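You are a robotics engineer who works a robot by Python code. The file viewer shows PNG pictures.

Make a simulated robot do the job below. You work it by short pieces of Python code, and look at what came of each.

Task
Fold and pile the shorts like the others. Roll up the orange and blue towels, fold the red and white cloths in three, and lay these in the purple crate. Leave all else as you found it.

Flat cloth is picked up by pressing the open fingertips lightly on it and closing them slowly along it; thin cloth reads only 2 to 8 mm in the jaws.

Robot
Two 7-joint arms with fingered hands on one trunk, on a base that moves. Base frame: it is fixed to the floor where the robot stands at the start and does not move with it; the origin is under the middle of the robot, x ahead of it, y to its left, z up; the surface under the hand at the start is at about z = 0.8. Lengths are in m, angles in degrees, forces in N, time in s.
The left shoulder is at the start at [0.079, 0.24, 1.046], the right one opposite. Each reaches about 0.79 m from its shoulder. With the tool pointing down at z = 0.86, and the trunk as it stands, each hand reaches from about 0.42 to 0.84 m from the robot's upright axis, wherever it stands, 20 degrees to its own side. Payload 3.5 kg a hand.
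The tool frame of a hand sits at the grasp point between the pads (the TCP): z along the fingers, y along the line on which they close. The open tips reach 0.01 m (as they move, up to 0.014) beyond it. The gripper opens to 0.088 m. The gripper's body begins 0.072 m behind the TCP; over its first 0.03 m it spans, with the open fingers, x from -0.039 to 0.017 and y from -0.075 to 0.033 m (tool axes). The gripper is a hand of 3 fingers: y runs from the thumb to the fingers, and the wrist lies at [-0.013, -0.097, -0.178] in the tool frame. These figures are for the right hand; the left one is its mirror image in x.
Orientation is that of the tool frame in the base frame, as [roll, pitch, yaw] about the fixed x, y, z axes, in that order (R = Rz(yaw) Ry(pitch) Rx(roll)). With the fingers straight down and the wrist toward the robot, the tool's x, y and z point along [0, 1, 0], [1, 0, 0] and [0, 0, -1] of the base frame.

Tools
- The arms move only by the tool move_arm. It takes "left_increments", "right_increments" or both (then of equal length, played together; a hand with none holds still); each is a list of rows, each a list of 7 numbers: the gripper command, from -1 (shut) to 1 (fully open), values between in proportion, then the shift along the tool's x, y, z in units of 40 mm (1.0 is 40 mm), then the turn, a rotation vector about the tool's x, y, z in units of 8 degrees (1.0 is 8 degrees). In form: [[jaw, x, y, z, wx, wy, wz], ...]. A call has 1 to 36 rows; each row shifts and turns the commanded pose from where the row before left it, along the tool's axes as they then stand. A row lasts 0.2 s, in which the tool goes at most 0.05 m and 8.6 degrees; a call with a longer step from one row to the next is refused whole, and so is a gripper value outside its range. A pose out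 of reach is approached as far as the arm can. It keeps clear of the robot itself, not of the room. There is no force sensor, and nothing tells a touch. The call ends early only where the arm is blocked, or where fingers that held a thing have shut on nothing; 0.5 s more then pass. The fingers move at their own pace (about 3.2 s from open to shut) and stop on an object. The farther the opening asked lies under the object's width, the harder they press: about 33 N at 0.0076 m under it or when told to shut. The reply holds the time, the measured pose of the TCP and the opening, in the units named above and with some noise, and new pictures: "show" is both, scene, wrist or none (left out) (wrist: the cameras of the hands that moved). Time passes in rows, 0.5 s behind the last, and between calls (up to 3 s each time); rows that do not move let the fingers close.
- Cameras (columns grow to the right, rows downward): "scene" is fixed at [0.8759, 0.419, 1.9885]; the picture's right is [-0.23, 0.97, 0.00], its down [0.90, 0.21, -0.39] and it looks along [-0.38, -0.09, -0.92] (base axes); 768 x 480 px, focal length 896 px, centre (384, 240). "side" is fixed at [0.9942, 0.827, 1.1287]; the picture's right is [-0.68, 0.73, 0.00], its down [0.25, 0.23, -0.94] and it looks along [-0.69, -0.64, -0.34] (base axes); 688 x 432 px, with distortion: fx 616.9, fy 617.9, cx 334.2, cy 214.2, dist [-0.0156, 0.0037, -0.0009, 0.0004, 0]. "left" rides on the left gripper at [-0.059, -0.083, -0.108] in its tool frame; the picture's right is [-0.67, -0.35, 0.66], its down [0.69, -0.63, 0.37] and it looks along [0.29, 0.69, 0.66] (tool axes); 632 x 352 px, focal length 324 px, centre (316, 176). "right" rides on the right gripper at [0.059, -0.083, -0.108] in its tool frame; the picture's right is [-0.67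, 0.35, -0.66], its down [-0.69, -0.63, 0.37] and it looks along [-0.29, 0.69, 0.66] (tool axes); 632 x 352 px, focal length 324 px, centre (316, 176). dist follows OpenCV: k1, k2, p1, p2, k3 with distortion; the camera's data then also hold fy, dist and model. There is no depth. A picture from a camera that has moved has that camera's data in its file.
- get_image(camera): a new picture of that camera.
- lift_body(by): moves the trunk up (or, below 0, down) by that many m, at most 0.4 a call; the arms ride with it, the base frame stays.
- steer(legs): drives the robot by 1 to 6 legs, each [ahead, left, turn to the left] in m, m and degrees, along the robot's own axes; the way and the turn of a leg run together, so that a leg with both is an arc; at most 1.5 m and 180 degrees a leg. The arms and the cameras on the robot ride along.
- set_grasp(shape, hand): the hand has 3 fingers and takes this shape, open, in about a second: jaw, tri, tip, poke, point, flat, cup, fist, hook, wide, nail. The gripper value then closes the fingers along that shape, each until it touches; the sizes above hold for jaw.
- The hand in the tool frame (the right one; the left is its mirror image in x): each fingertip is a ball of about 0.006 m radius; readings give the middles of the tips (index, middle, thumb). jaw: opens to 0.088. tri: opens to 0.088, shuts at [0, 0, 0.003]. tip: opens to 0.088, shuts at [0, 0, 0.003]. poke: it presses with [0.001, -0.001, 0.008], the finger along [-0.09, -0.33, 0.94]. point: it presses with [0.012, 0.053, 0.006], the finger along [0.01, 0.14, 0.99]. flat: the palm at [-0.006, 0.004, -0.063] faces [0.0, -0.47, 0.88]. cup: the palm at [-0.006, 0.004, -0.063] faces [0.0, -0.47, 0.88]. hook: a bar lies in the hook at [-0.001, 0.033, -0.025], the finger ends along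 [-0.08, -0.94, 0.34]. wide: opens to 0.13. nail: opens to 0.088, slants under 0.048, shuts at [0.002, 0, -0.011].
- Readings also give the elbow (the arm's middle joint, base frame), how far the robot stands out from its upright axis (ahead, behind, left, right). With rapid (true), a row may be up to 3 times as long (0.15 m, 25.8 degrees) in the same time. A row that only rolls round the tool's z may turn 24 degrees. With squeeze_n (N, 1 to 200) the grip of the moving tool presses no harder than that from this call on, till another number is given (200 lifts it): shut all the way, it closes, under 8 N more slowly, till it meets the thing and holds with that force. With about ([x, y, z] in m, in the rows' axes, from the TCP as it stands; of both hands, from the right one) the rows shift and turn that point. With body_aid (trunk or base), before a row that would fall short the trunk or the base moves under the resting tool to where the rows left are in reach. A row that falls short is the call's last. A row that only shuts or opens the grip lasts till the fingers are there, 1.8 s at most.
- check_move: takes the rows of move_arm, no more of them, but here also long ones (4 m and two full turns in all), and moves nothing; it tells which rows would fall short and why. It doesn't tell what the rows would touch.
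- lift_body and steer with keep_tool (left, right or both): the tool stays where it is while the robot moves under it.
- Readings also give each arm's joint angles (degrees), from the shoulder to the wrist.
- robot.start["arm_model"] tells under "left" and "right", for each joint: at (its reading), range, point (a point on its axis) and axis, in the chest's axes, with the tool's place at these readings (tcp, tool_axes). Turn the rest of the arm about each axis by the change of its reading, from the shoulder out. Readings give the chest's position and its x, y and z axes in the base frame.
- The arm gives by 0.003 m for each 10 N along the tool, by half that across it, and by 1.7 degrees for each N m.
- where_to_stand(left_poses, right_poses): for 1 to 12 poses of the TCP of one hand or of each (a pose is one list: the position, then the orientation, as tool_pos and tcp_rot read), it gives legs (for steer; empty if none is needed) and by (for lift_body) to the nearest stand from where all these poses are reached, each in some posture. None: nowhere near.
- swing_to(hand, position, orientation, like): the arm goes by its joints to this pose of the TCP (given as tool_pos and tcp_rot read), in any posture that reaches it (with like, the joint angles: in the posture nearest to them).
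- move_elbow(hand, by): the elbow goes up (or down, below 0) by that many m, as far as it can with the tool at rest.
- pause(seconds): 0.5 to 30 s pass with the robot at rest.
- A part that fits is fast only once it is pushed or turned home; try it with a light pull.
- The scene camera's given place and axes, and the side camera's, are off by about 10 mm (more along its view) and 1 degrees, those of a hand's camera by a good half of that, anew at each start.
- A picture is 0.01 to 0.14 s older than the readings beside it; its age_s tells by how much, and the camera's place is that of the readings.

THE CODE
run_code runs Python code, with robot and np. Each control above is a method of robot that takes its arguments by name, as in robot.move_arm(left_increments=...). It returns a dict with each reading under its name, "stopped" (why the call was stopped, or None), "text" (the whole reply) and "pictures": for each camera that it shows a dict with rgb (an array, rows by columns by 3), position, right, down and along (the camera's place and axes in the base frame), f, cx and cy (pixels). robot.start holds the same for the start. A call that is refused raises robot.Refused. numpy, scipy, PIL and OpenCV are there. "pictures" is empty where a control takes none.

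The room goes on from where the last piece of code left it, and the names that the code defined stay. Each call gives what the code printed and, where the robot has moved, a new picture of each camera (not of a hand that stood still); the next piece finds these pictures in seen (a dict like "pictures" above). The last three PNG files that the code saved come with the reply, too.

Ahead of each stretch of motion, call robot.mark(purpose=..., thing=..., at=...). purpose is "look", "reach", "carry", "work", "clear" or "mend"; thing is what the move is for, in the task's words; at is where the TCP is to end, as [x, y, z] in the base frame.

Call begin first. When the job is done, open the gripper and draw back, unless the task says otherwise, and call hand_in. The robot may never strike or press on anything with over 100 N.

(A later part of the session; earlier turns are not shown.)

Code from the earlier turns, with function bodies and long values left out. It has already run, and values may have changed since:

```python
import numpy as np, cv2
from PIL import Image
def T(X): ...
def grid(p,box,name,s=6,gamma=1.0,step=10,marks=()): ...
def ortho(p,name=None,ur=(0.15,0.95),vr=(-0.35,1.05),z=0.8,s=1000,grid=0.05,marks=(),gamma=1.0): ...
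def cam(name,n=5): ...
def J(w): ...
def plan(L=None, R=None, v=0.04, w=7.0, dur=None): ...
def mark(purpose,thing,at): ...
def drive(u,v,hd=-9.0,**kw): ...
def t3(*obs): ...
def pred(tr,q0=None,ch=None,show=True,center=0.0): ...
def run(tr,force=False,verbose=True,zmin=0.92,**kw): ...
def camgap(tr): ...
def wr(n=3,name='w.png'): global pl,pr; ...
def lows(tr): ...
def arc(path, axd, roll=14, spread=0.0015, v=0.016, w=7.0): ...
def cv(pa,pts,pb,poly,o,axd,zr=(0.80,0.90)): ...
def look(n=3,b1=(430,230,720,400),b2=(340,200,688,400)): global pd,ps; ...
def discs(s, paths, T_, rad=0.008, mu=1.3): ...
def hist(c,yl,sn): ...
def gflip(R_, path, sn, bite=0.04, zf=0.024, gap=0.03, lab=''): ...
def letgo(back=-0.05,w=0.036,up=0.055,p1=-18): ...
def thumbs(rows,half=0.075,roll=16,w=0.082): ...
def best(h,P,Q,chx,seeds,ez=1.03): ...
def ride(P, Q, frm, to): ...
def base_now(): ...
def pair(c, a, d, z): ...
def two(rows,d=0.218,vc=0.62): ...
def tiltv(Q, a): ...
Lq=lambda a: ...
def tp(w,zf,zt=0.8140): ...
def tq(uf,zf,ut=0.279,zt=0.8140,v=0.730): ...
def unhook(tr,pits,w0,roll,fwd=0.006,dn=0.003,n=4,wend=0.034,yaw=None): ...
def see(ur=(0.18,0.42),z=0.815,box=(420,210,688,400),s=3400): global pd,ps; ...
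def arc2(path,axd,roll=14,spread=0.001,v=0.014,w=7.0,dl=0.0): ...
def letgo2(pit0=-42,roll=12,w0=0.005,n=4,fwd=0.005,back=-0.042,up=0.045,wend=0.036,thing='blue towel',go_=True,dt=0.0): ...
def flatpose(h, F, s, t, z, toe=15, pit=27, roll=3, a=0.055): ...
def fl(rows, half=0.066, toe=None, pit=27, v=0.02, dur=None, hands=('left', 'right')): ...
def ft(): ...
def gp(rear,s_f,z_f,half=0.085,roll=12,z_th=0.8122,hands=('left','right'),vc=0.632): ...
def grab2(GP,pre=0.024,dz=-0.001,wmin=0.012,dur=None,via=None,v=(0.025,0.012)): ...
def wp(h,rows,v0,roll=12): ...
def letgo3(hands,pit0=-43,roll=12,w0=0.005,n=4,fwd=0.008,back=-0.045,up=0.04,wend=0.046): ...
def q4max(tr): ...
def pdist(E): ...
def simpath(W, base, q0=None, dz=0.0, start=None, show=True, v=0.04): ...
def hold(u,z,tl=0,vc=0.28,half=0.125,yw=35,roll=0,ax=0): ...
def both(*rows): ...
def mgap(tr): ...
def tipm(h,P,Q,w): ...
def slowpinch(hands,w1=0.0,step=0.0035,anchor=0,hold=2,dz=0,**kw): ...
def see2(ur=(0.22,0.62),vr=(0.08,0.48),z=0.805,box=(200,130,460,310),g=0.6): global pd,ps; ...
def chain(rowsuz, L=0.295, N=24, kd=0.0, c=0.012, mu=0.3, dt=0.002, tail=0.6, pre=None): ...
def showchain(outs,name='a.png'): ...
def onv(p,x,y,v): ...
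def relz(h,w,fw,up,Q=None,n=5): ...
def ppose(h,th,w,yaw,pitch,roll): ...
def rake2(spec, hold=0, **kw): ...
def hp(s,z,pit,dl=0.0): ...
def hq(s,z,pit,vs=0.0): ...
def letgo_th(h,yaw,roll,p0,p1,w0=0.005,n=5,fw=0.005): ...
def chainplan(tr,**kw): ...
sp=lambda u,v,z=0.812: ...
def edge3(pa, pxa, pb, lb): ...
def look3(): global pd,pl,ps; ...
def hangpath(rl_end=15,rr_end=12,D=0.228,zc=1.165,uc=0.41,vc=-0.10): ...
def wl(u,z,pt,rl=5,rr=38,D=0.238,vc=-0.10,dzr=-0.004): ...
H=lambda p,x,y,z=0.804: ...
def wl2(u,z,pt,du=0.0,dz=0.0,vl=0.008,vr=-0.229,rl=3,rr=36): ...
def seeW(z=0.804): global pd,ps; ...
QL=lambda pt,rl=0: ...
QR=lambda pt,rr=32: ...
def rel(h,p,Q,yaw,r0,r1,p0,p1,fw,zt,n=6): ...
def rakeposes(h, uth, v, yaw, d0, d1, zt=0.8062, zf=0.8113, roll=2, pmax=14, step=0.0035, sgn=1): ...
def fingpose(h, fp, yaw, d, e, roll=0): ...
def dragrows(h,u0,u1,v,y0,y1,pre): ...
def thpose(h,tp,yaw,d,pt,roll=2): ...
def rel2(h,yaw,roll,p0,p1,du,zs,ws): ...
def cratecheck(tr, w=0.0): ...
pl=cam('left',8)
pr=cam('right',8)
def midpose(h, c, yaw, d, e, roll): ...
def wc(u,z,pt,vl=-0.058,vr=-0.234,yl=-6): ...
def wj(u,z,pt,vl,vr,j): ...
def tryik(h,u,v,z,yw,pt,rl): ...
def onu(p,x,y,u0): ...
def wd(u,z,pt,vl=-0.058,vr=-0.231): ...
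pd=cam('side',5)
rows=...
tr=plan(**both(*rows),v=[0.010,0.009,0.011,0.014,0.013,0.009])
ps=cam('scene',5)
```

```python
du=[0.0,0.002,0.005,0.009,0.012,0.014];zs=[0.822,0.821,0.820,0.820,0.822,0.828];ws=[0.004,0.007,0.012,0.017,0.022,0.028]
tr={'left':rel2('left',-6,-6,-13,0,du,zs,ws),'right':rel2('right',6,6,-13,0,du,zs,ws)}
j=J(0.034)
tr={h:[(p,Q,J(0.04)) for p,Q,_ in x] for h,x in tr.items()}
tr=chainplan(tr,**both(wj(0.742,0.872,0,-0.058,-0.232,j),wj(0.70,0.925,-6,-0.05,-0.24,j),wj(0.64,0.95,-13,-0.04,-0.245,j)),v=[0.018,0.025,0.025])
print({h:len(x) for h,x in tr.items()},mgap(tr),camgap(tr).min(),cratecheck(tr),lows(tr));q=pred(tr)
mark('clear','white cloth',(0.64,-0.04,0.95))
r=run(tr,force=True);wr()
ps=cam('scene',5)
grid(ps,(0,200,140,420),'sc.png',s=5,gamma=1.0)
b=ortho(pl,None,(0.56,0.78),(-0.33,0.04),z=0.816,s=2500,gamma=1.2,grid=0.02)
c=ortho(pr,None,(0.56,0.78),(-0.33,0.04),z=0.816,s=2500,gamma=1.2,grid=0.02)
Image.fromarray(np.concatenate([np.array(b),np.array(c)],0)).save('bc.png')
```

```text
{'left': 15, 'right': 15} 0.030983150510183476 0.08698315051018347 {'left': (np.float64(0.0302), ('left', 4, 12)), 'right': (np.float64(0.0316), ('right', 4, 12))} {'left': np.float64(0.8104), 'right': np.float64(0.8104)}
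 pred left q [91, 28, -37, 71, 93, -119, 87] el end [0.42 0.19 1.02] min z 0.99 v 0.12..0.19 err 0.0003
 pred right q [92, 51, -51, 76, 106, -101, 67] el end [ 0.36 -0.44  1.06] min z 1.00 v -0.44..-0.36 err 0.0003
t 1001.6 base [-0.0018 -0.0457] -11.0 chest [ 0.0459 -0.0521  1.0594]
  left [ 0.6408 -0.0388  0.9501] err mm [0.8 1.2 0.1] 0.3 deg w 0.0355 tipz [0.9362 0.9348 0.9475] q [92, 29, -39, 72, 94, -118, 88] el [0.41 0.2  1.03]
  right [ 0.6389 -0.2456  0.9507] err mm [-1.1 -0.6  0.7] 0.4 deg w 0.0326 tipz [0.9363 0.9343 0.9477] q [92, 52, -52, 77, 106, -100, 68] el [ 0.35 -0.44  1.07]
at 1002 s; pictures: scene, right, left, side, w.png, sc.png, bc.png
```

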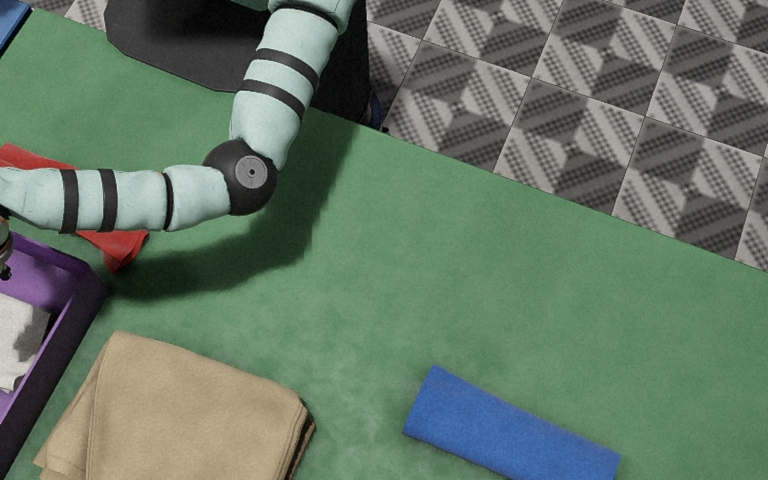

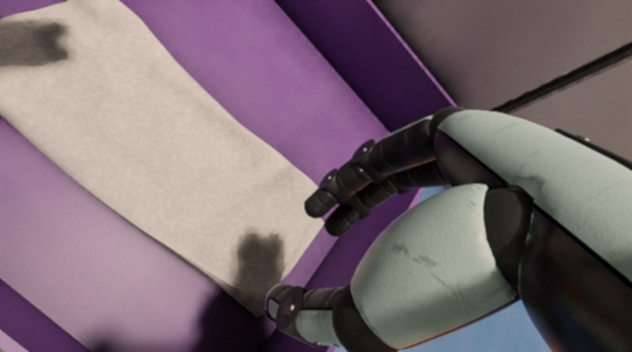

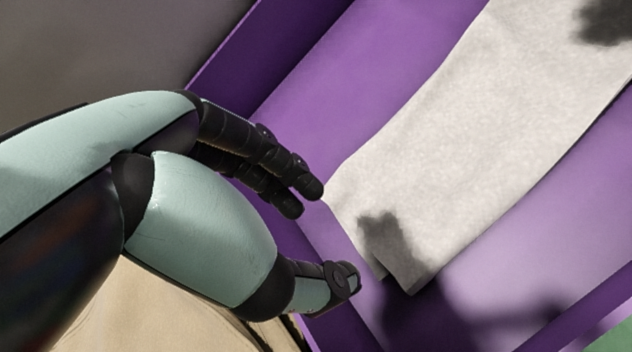

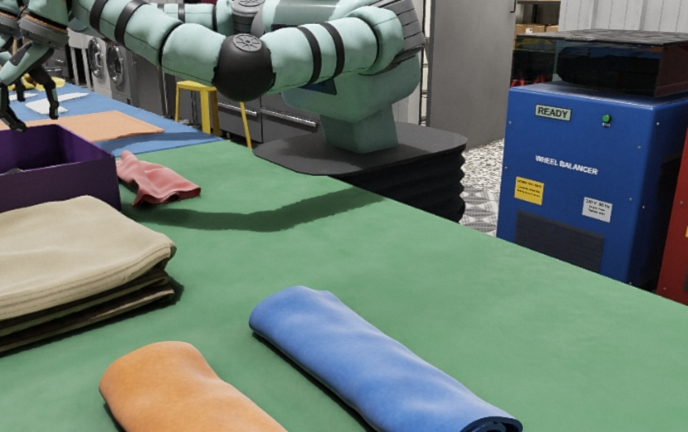

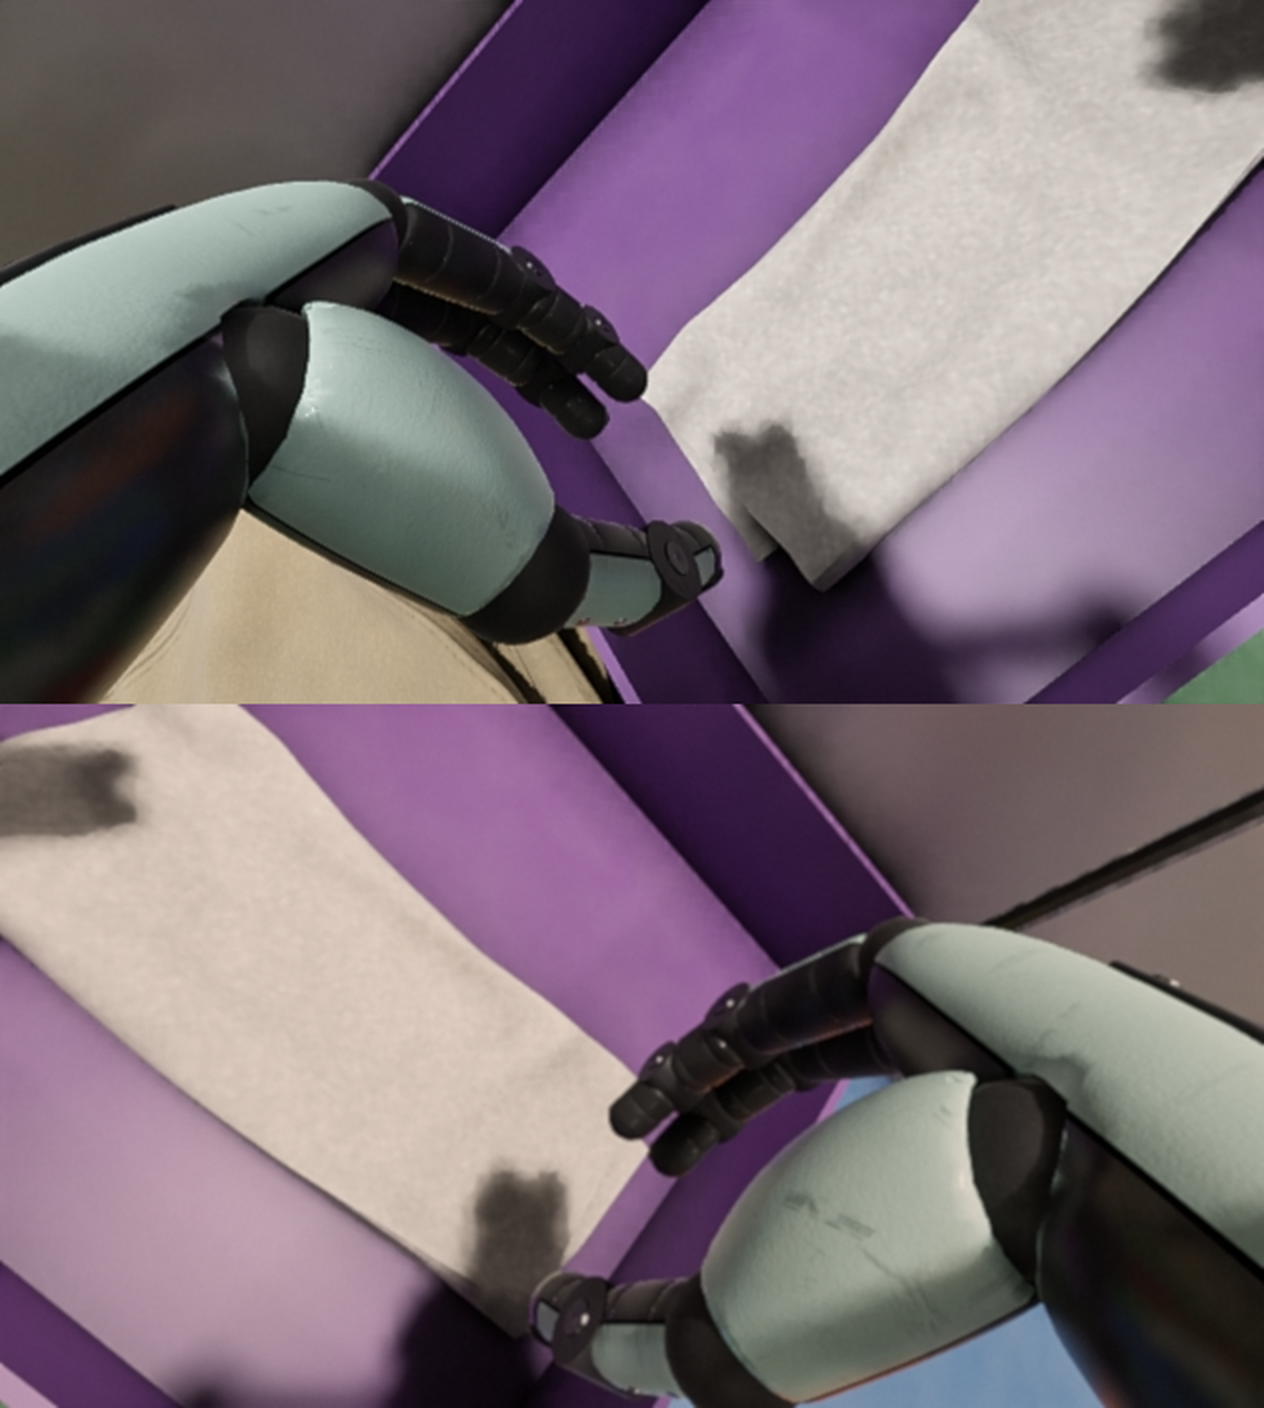

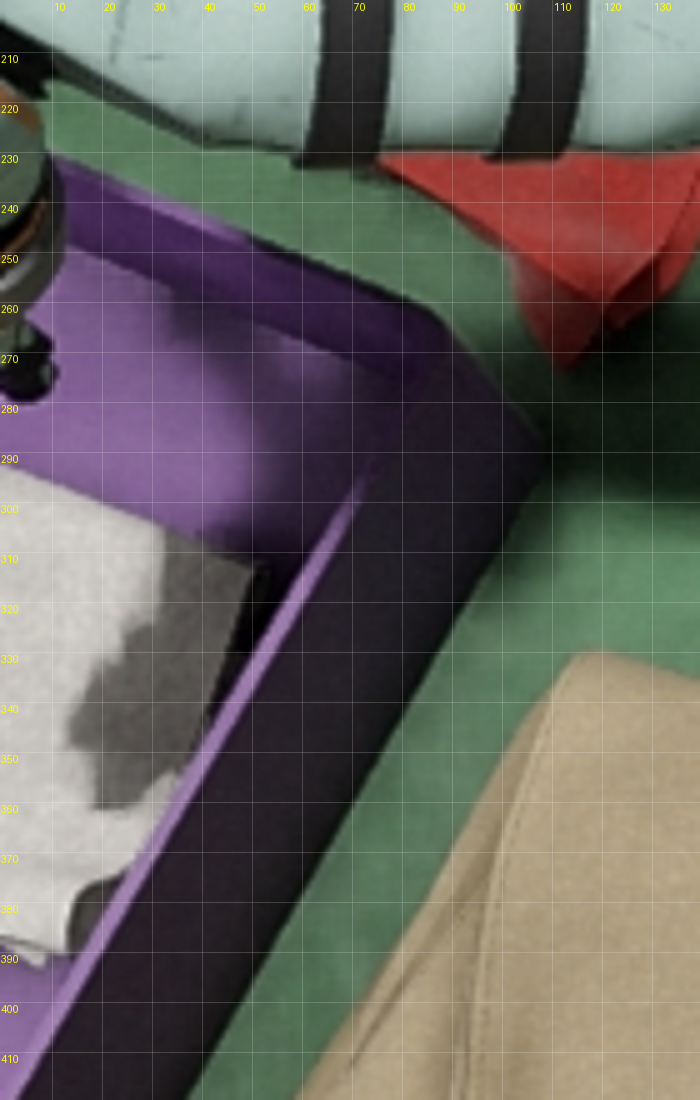

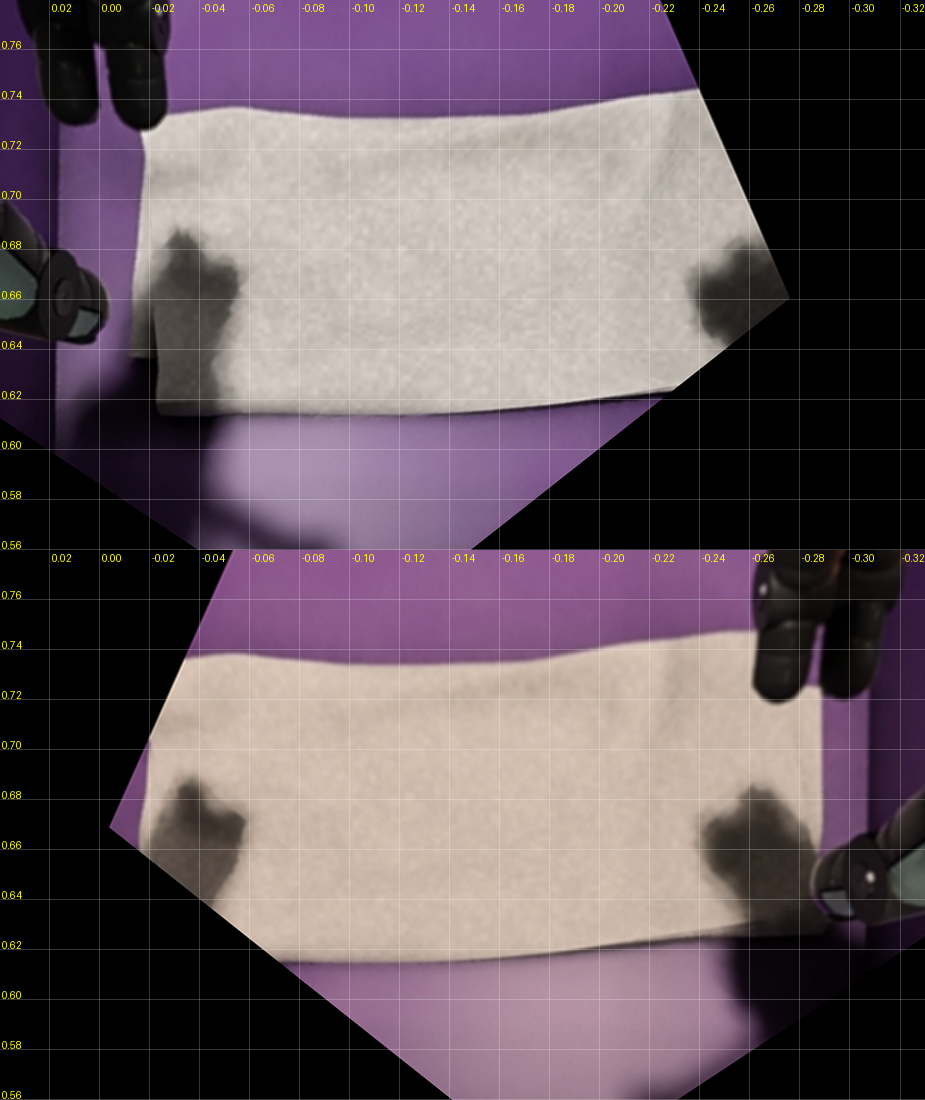

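```python
mark('mend','red cloth',(0.41,-0.01,0.84))
r=drive(-0.125,-0.05,-10.0)
wr();ps=cam('scene',5);pd=cam('side',6)
grid(pd,(100,130,230,220),'sd.png',s=9,gamma=0.7)
b=ortho(pl,None,(0.37,0.56),(-0.26,0.08),z=0.812,s=2800,gamma=0.6,grid=0.02)
c=ortho(pr,None,(0.37,0.56),(-0.26,0.08),z=0.812,s=2800,gamma=0.6,grid=0.02)
Image.fromarray(np.concatenate([np.array(b),np.array(c)],0)).save('bc.png')
```

```text
t 1003.5 base [-0.13   -0.0501] -10.0 chest [-0.0789 -0.0558  1.0594]
  left [ 0.5157 -0.0332  0.9498] err mm [0. 0. 0.] 0.0 deg w 0.0355 tipz [0.9359 0.9345 0.9472] q [92, 29, -39, 72, 94, -118, 88] el [0.28 0.2  1.03]
  right [ 0.5177 -0.2391  0.9504] err mm [0. 0. 0.] 0.0 deg w 0.0326 tipz [0.9359 0.9339 0.9475] q [92, 52, -52, 77, 106, -100, 68] el [ 0.24 -0.44  1.07]
at 1003 s; pictures: scene, right, left, side, w.png, sd.png, bc.png
```

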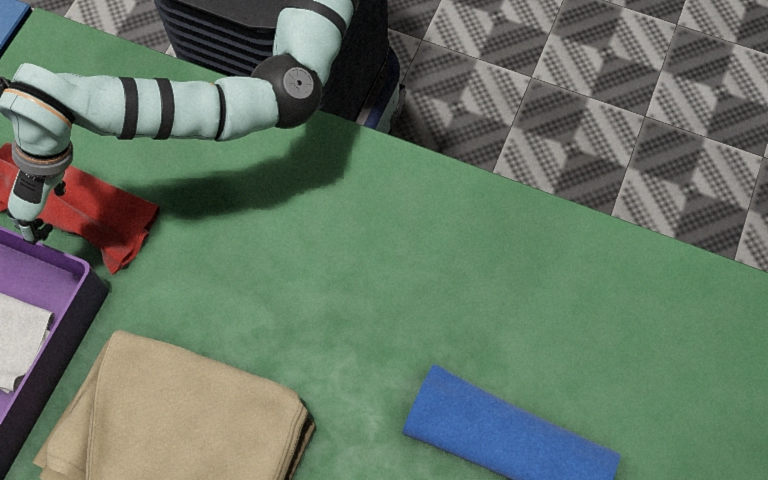

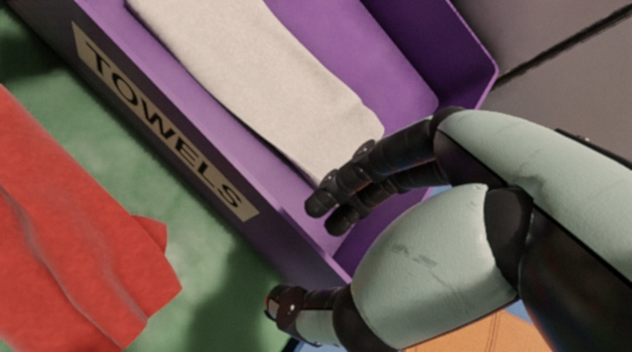

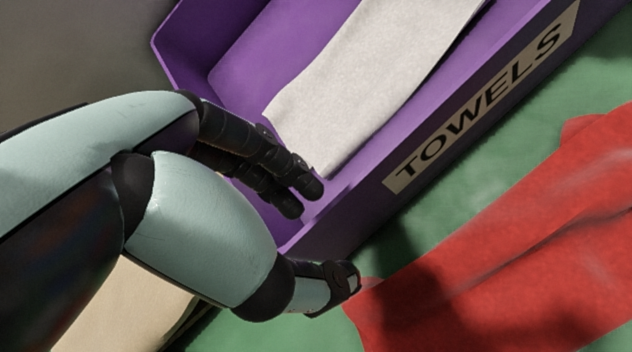

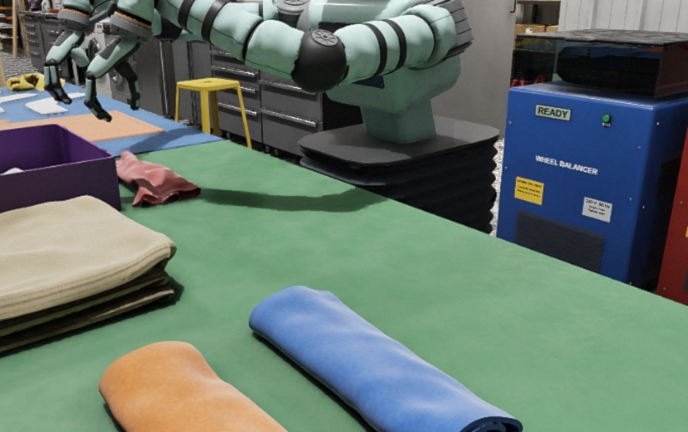

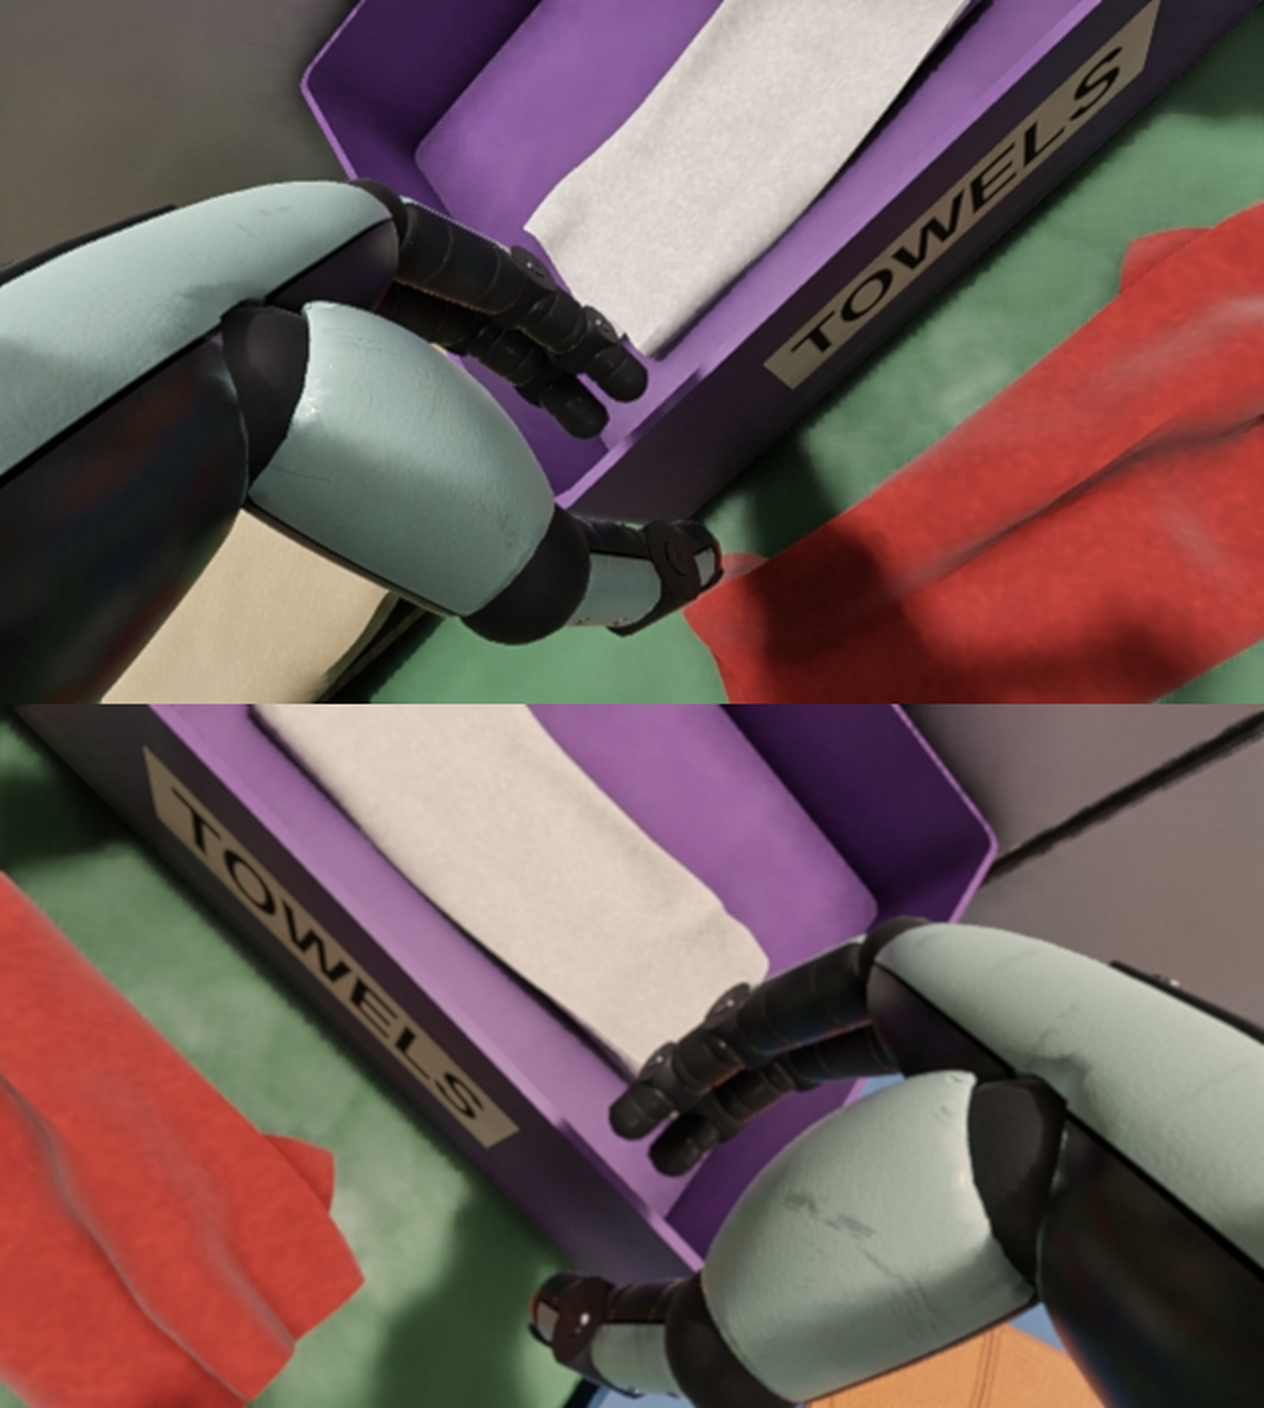

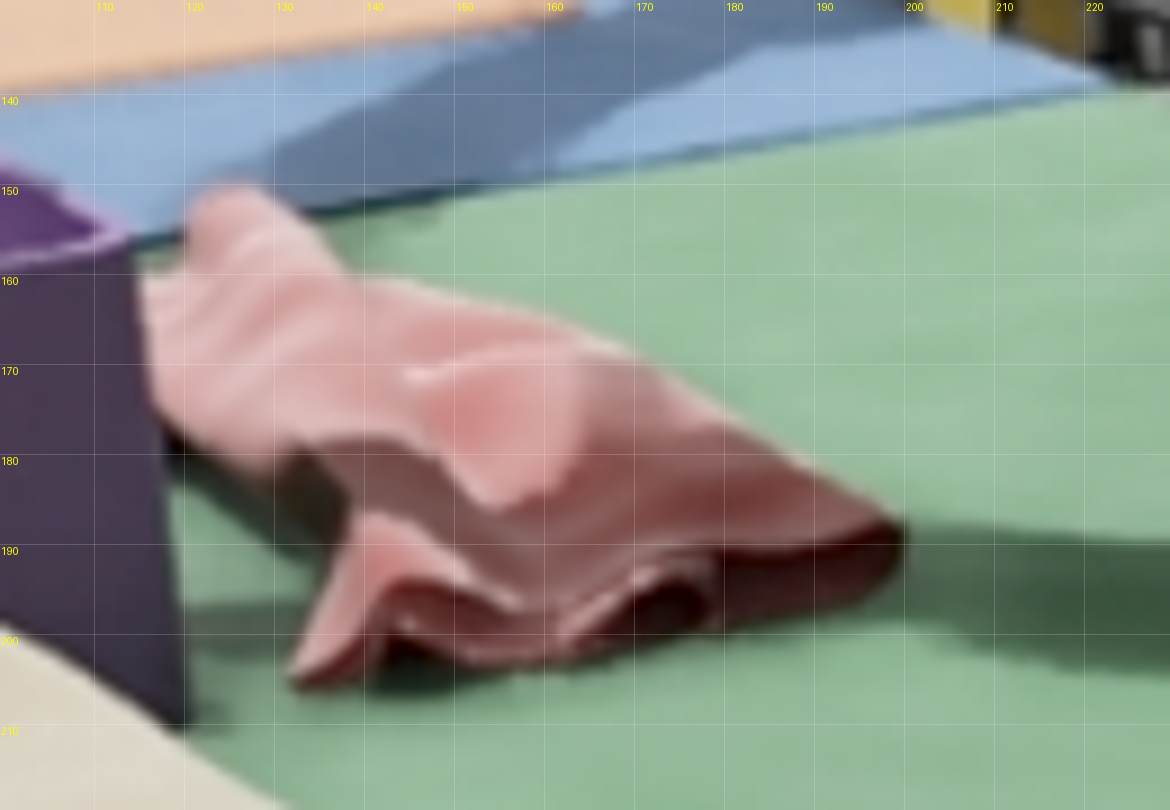

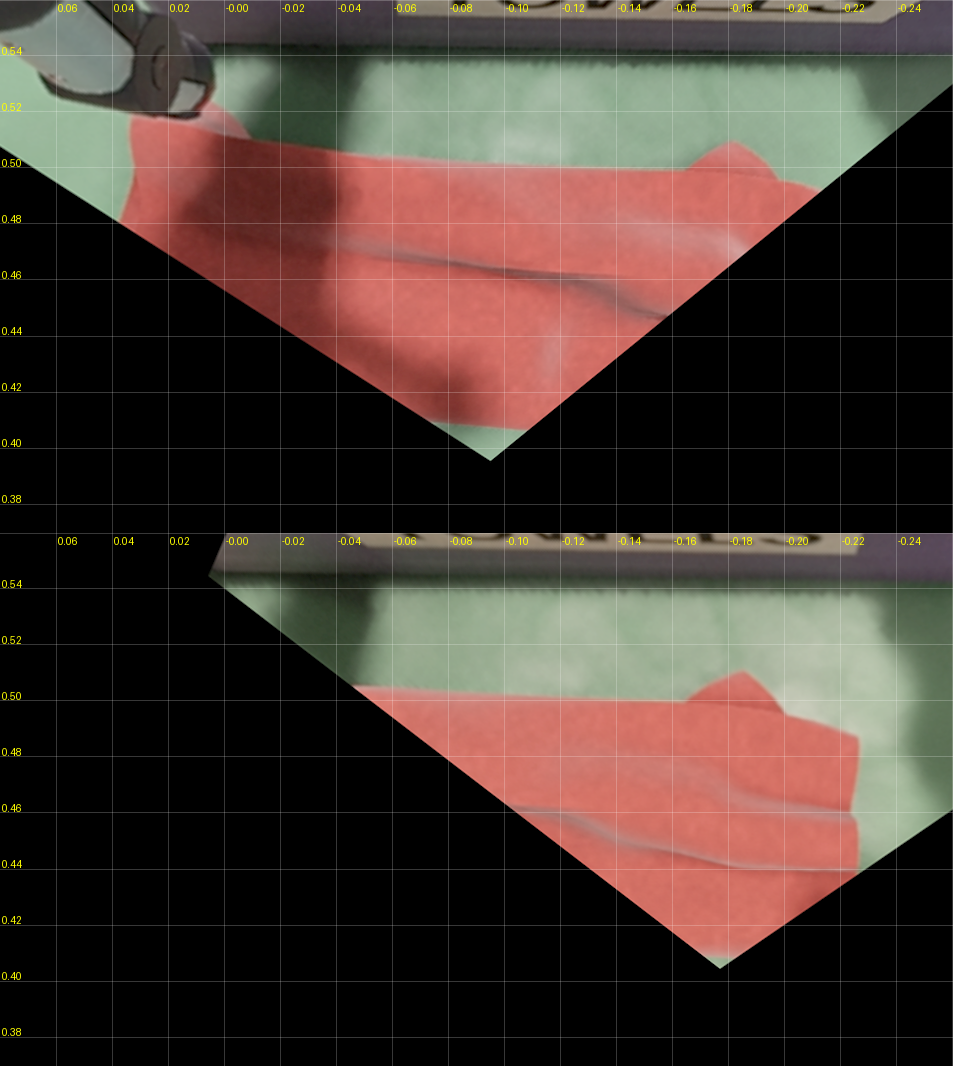

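```python
grid(ps,(80,170,180,285),'a.png',s=9,gamma=0.6,step=10)
ortho(ps,'b.png',(0.37,0.56),(-0.26,0.08),z=0.812,s=3000,gamma=0.6,grid=0.02)
print(t3((ps,159.5,206.5),(pd,200.5,189)))
grid(pd,(140,175,205,210),'sd.png',s=16,gamma=0.5,step=5)
```

```text
[0.418  0.0372 0.8132] [[-0.1, 0.1], [0.1, -0.0]]
[0.418  0.0372 0.8132]
at 1003 s; pictures: a.png, b.png, sd.png
```

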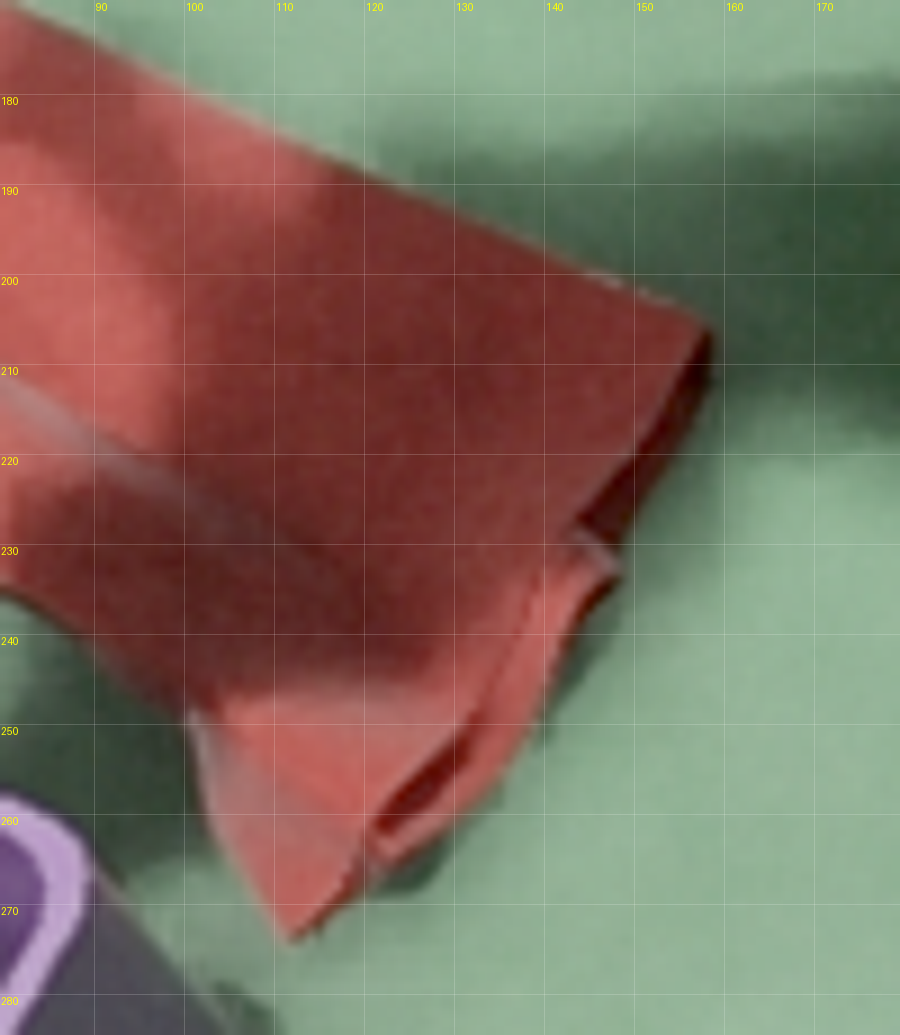

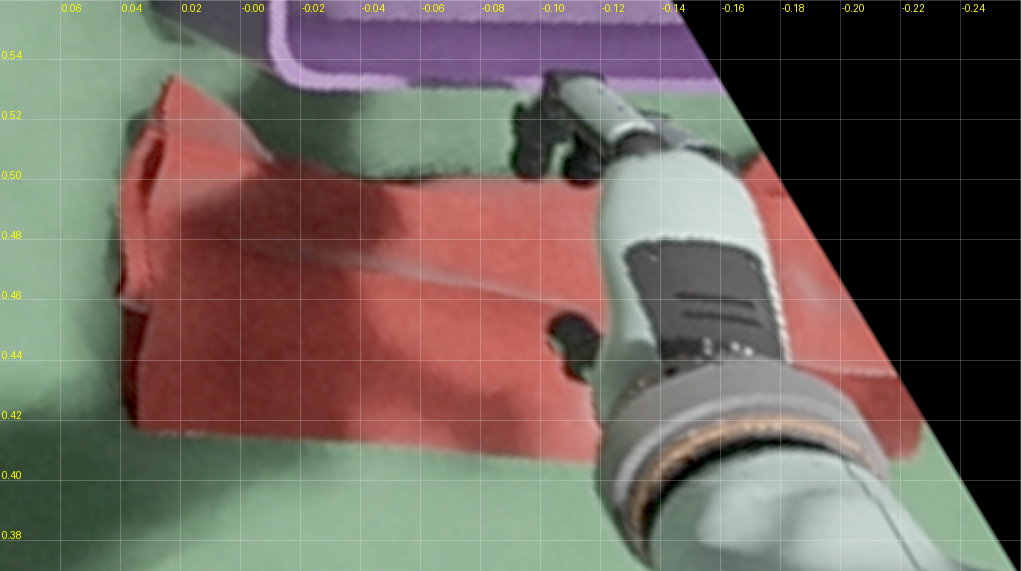

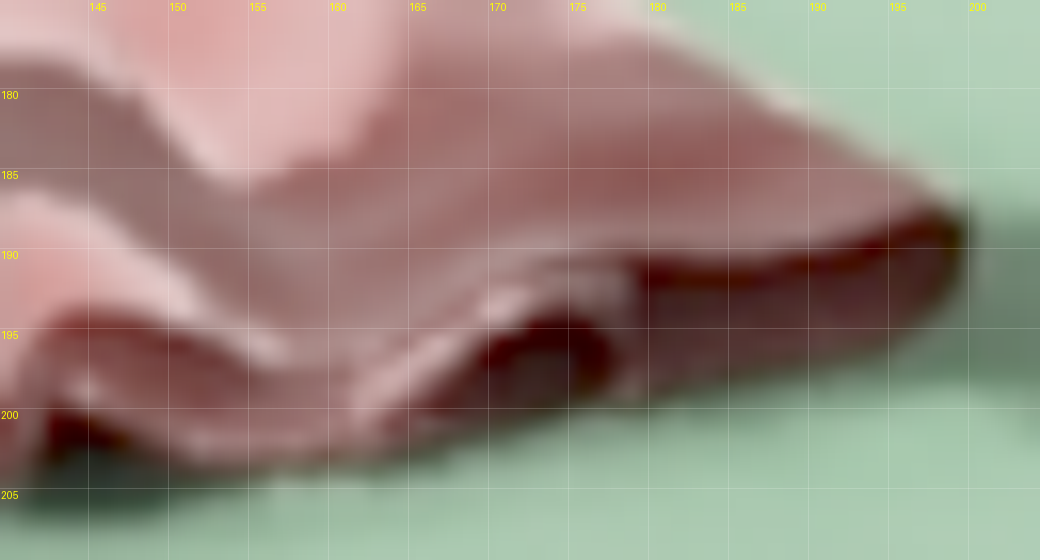

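```python
G={'left':(0.4235,-0.008,-4,-7,4),'right':(0.4165,-0.181,4,-7,4)}
st={h:midpose(h,(u,v,0.8097),yw,0.040,e,rl) for h,(u,v,yw,e,rl) in G.items()}
a,b=T(st['left'][0]),T(st['right'][0]);print(a,b)
tr=plan(L=[(a+np.array([0.02,-0.004,0.075]),st['left'][1],st['left'][2]),(a+np.array([0,0,0.025]),st['left'][1],st['left'][2]),(a,st['left'][1],st['left'][2])],R=[(b+np.array([0.02,-0.01,0.075]),st['right'][1],st['right'][2]),(b+np.array([0,0,0.025]),st['right'][1],st['right'][2]),(b,st['right'][1],st['right'][2])],v=[0.028,0.02,0.010])
print(len(tr['left']),round(mgap(tr),3),camgap(tr).min().round(3),lows(tr),cratecheck(tr),q4max(tr));q=pred(tr)
```

```text
[ 0.4233 -0.0098  0.8121] [ 0.4163 -0.1792  0.8121]
11 0.021 0.077 {'left': np.float64(0.8021), 'right': np.float64(0.8021)} {'left': (np.float64(0.046), ('near', 1, 1)), 'right': (np.float64(0.0468), ('near', 1, 1))} {'left': np.float64(116.1), 'right': np.float64(120.7)}
 pred left q [63, 39, -50, 115, 55, -105, 104] el end [0.22 0.29 0.91] min z 0.91 v 0.21..0.29 err 0.0002
 pred right q [70, 55, -61, 119, 56, -89, 103] el end [ 0.19 -0.48  0.97] min z 0.97 v -0.49..-0.45 err 0.0002
at 1003 s; pictures: none, as the robot has not moved
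```

```python
mark('reach','red cloth',tuple(a))
r=run(tr,force=True,zmin=0.89,squeeze_n=25);wr()
pd=cam('side',6);grid(pd,(100,130,230,220),'sd.png',s=9,gamma=0.7)
```

```text
t 1006.8 base [-0.1299 -0.0501] -10.1 chest [-0.081  -0.0554  1.0597]
  left [ 0.4225 -0.0091  0.8134] err mm [-0.8  0.7  1.3] 0.2 deg w 0.0278 tipz [0.8074 0.8071 0.8014] q [63, 39, -50, 115, 56, -106, 105] el [0.22 0.29 0.91]
  right [ 0.4168 -0.1791  0.8136] err mm [0.5 0.1 1.5] 0.2 deg w 0.0272 tipz [0.8073 0.8071 0.8012] q [69, 55, -60, 120, 57, -89, 103] el [ 0.19 -0.48  0.97]
at 1007 s; pictures: scene, right, left, side, w.png, sd.png
```

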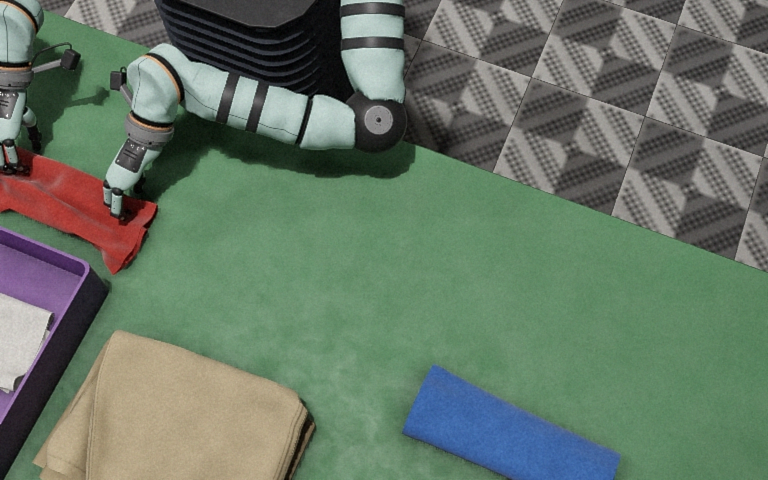

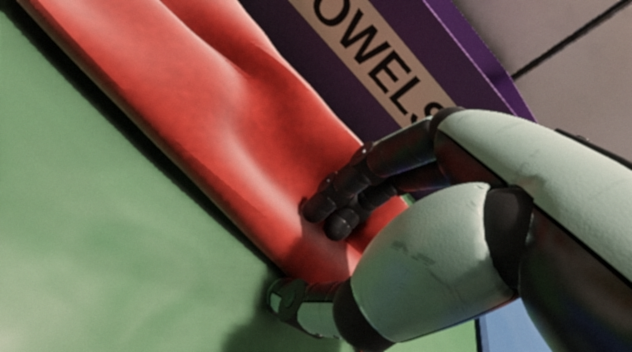

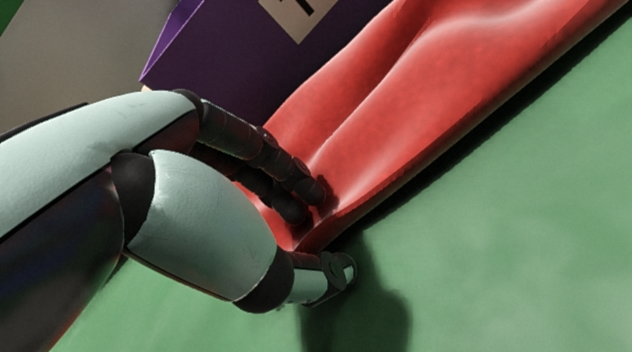

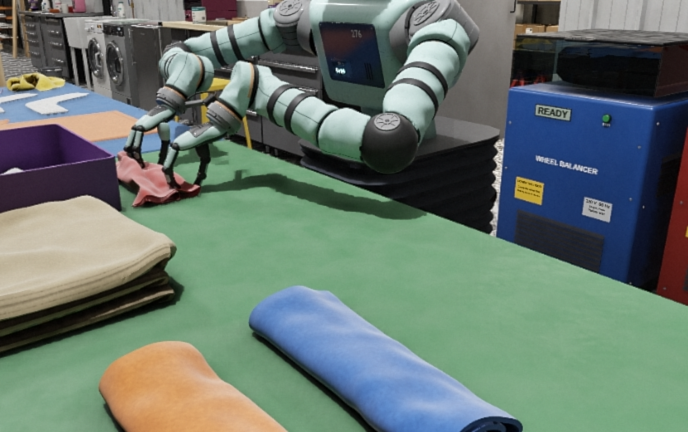

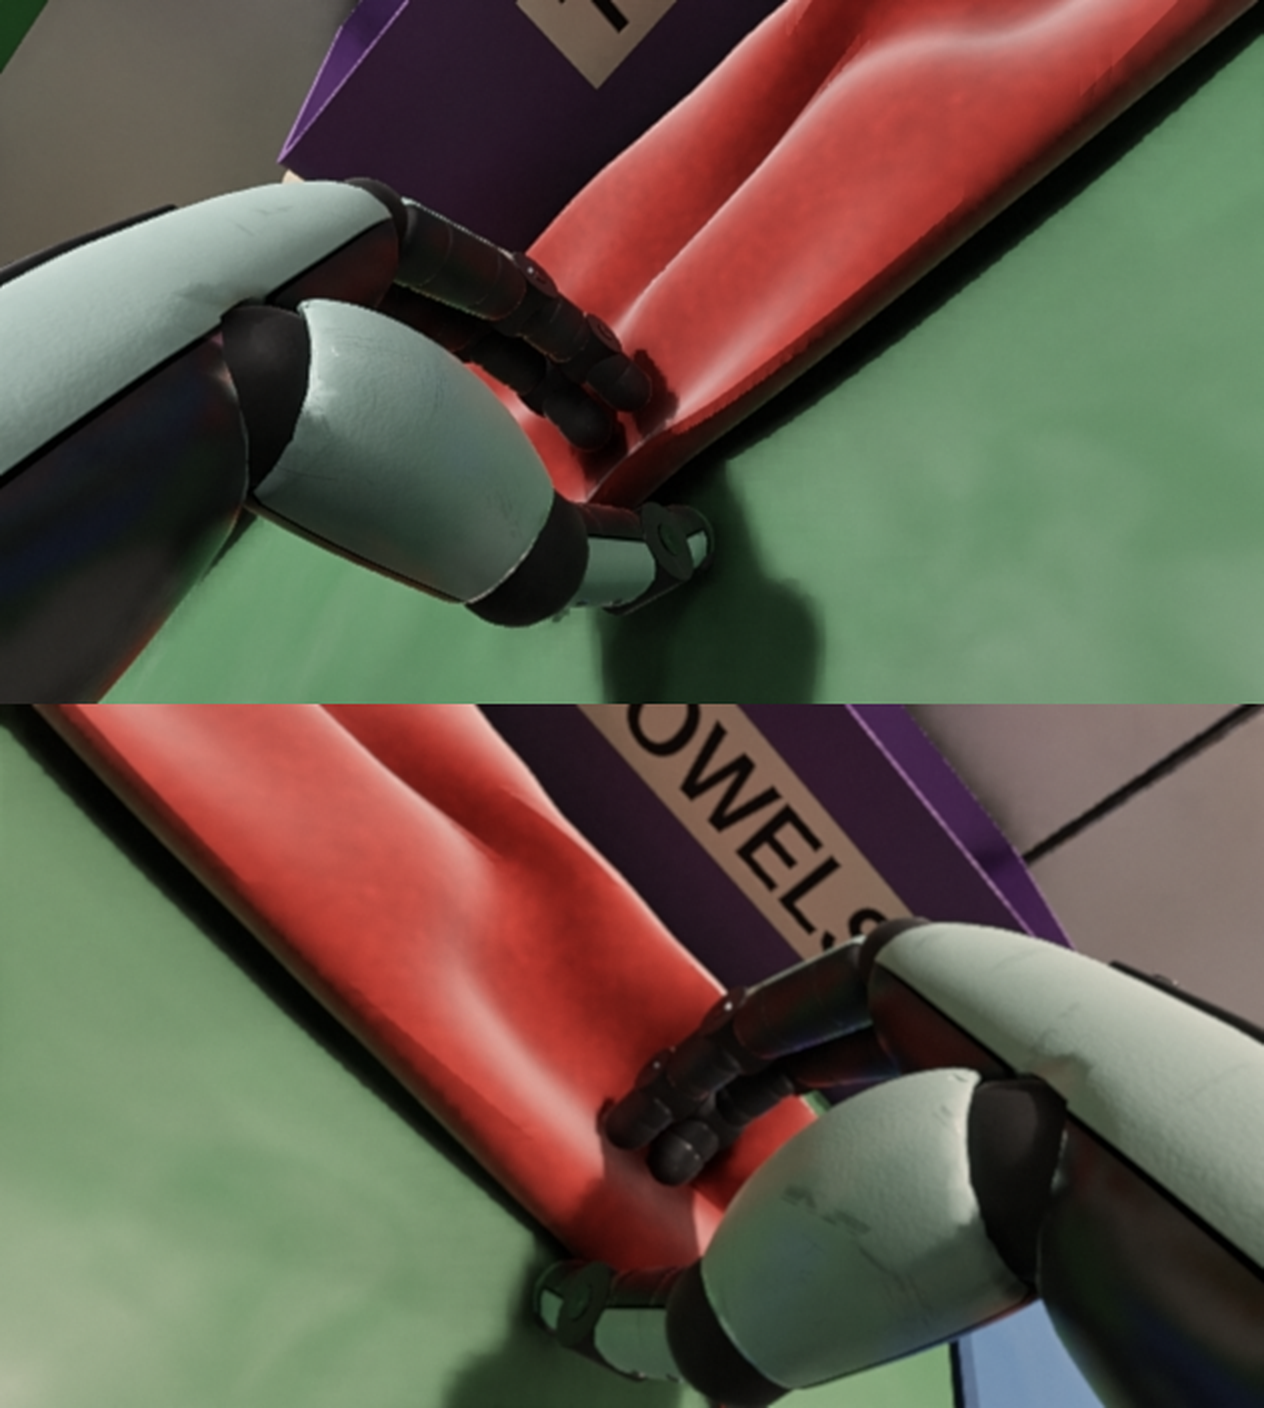

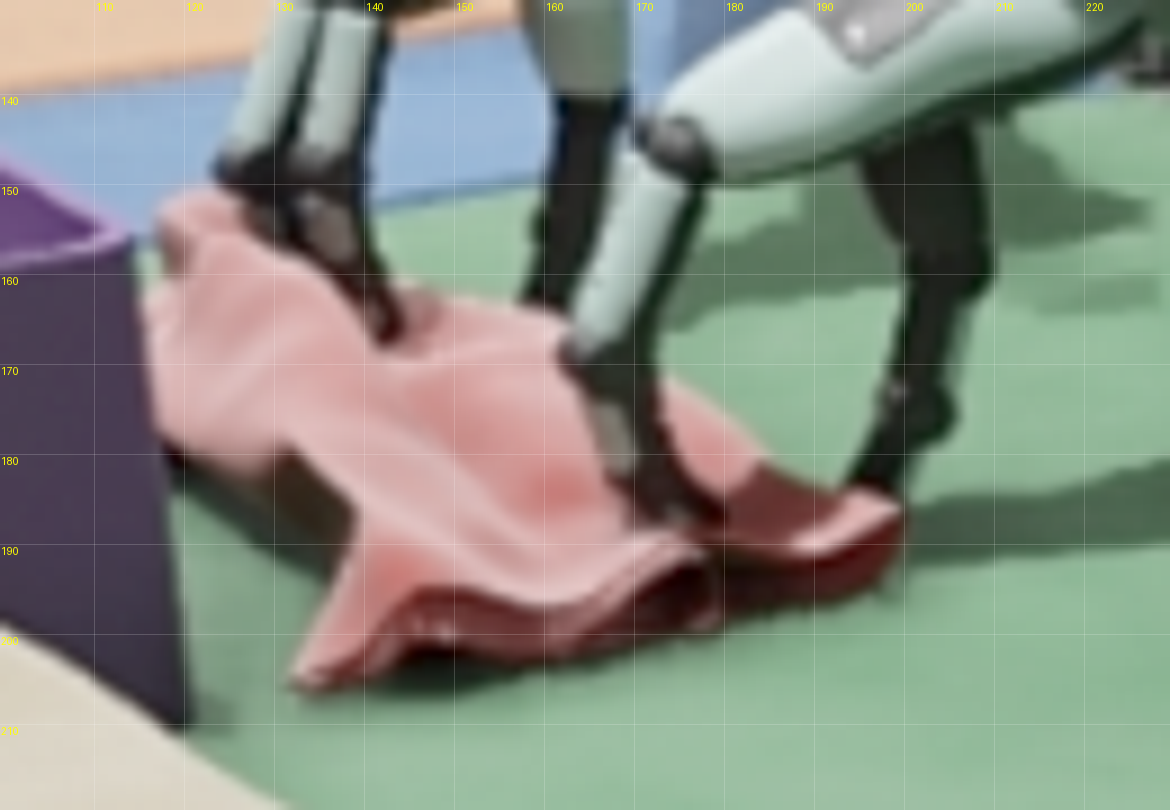

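```python
tr={}
for h,(u,v,yw,e0,rl) in G.items():
    x=[];k0=0.22 if h=='left' else 0.2
    for d,e in ((0.036,-7),(0.032,-7.5),(0.028,-8),(0.024,-8),(0.020,-8),(0.0165,-8)):
        ut=u-0.02+k0*(0.040-d)
        x.append(midpose(h,(ut+d/2,v,0.8068+d/2*np.sin(np.radians(-e))),yw,d,e,rl))
    p,Q,j=x[-1];x+=[(p,Q,-1)]*3;tr[h]=x
print(round(mgap(tr),3),camgap(tr).min().round(3),lows(tr))
mark('reach','red cloth',tuple(T(tr['left'][-1][0])))
r=run(tr,force=True,zmin=0.89,squeeze_n=25);wr()
pd=cam('side',6);grid(pd,(100,130,230,220),'sd.png',s=9,gamma=0.7)
```

```text
0.021 0.077 {'left': np.float64(0.8), 'right': np.float64(0.8)}
t 1009.4 base [-0.1299 -0.0501] -10.0 chest [-0.0802 -0.0554  1.0595]
  left [ 0.4164 -0.0095  0.8109] err mm [-0.2  0.3  0.6] 0.2 deg w 0.0032 tipz [0.8043 0.8047 0.8054] q [62, 39, -52, 118, 51, -106, 106] el [0.22 0.3  0.9 ]
  right [ 0.4111 -0.179   0.81  ] err mm [ 2.   0.2 -0.3] 0.1 deg w 0.0067 tipz [0.8034 0.8029 0.8039] q [67, 55, -60, 122, 51, -89, 105] el [ 0.18 -0.48  0.96]
at 1009 s; pictures: scene, right, left, side, w.png, sd.png
```

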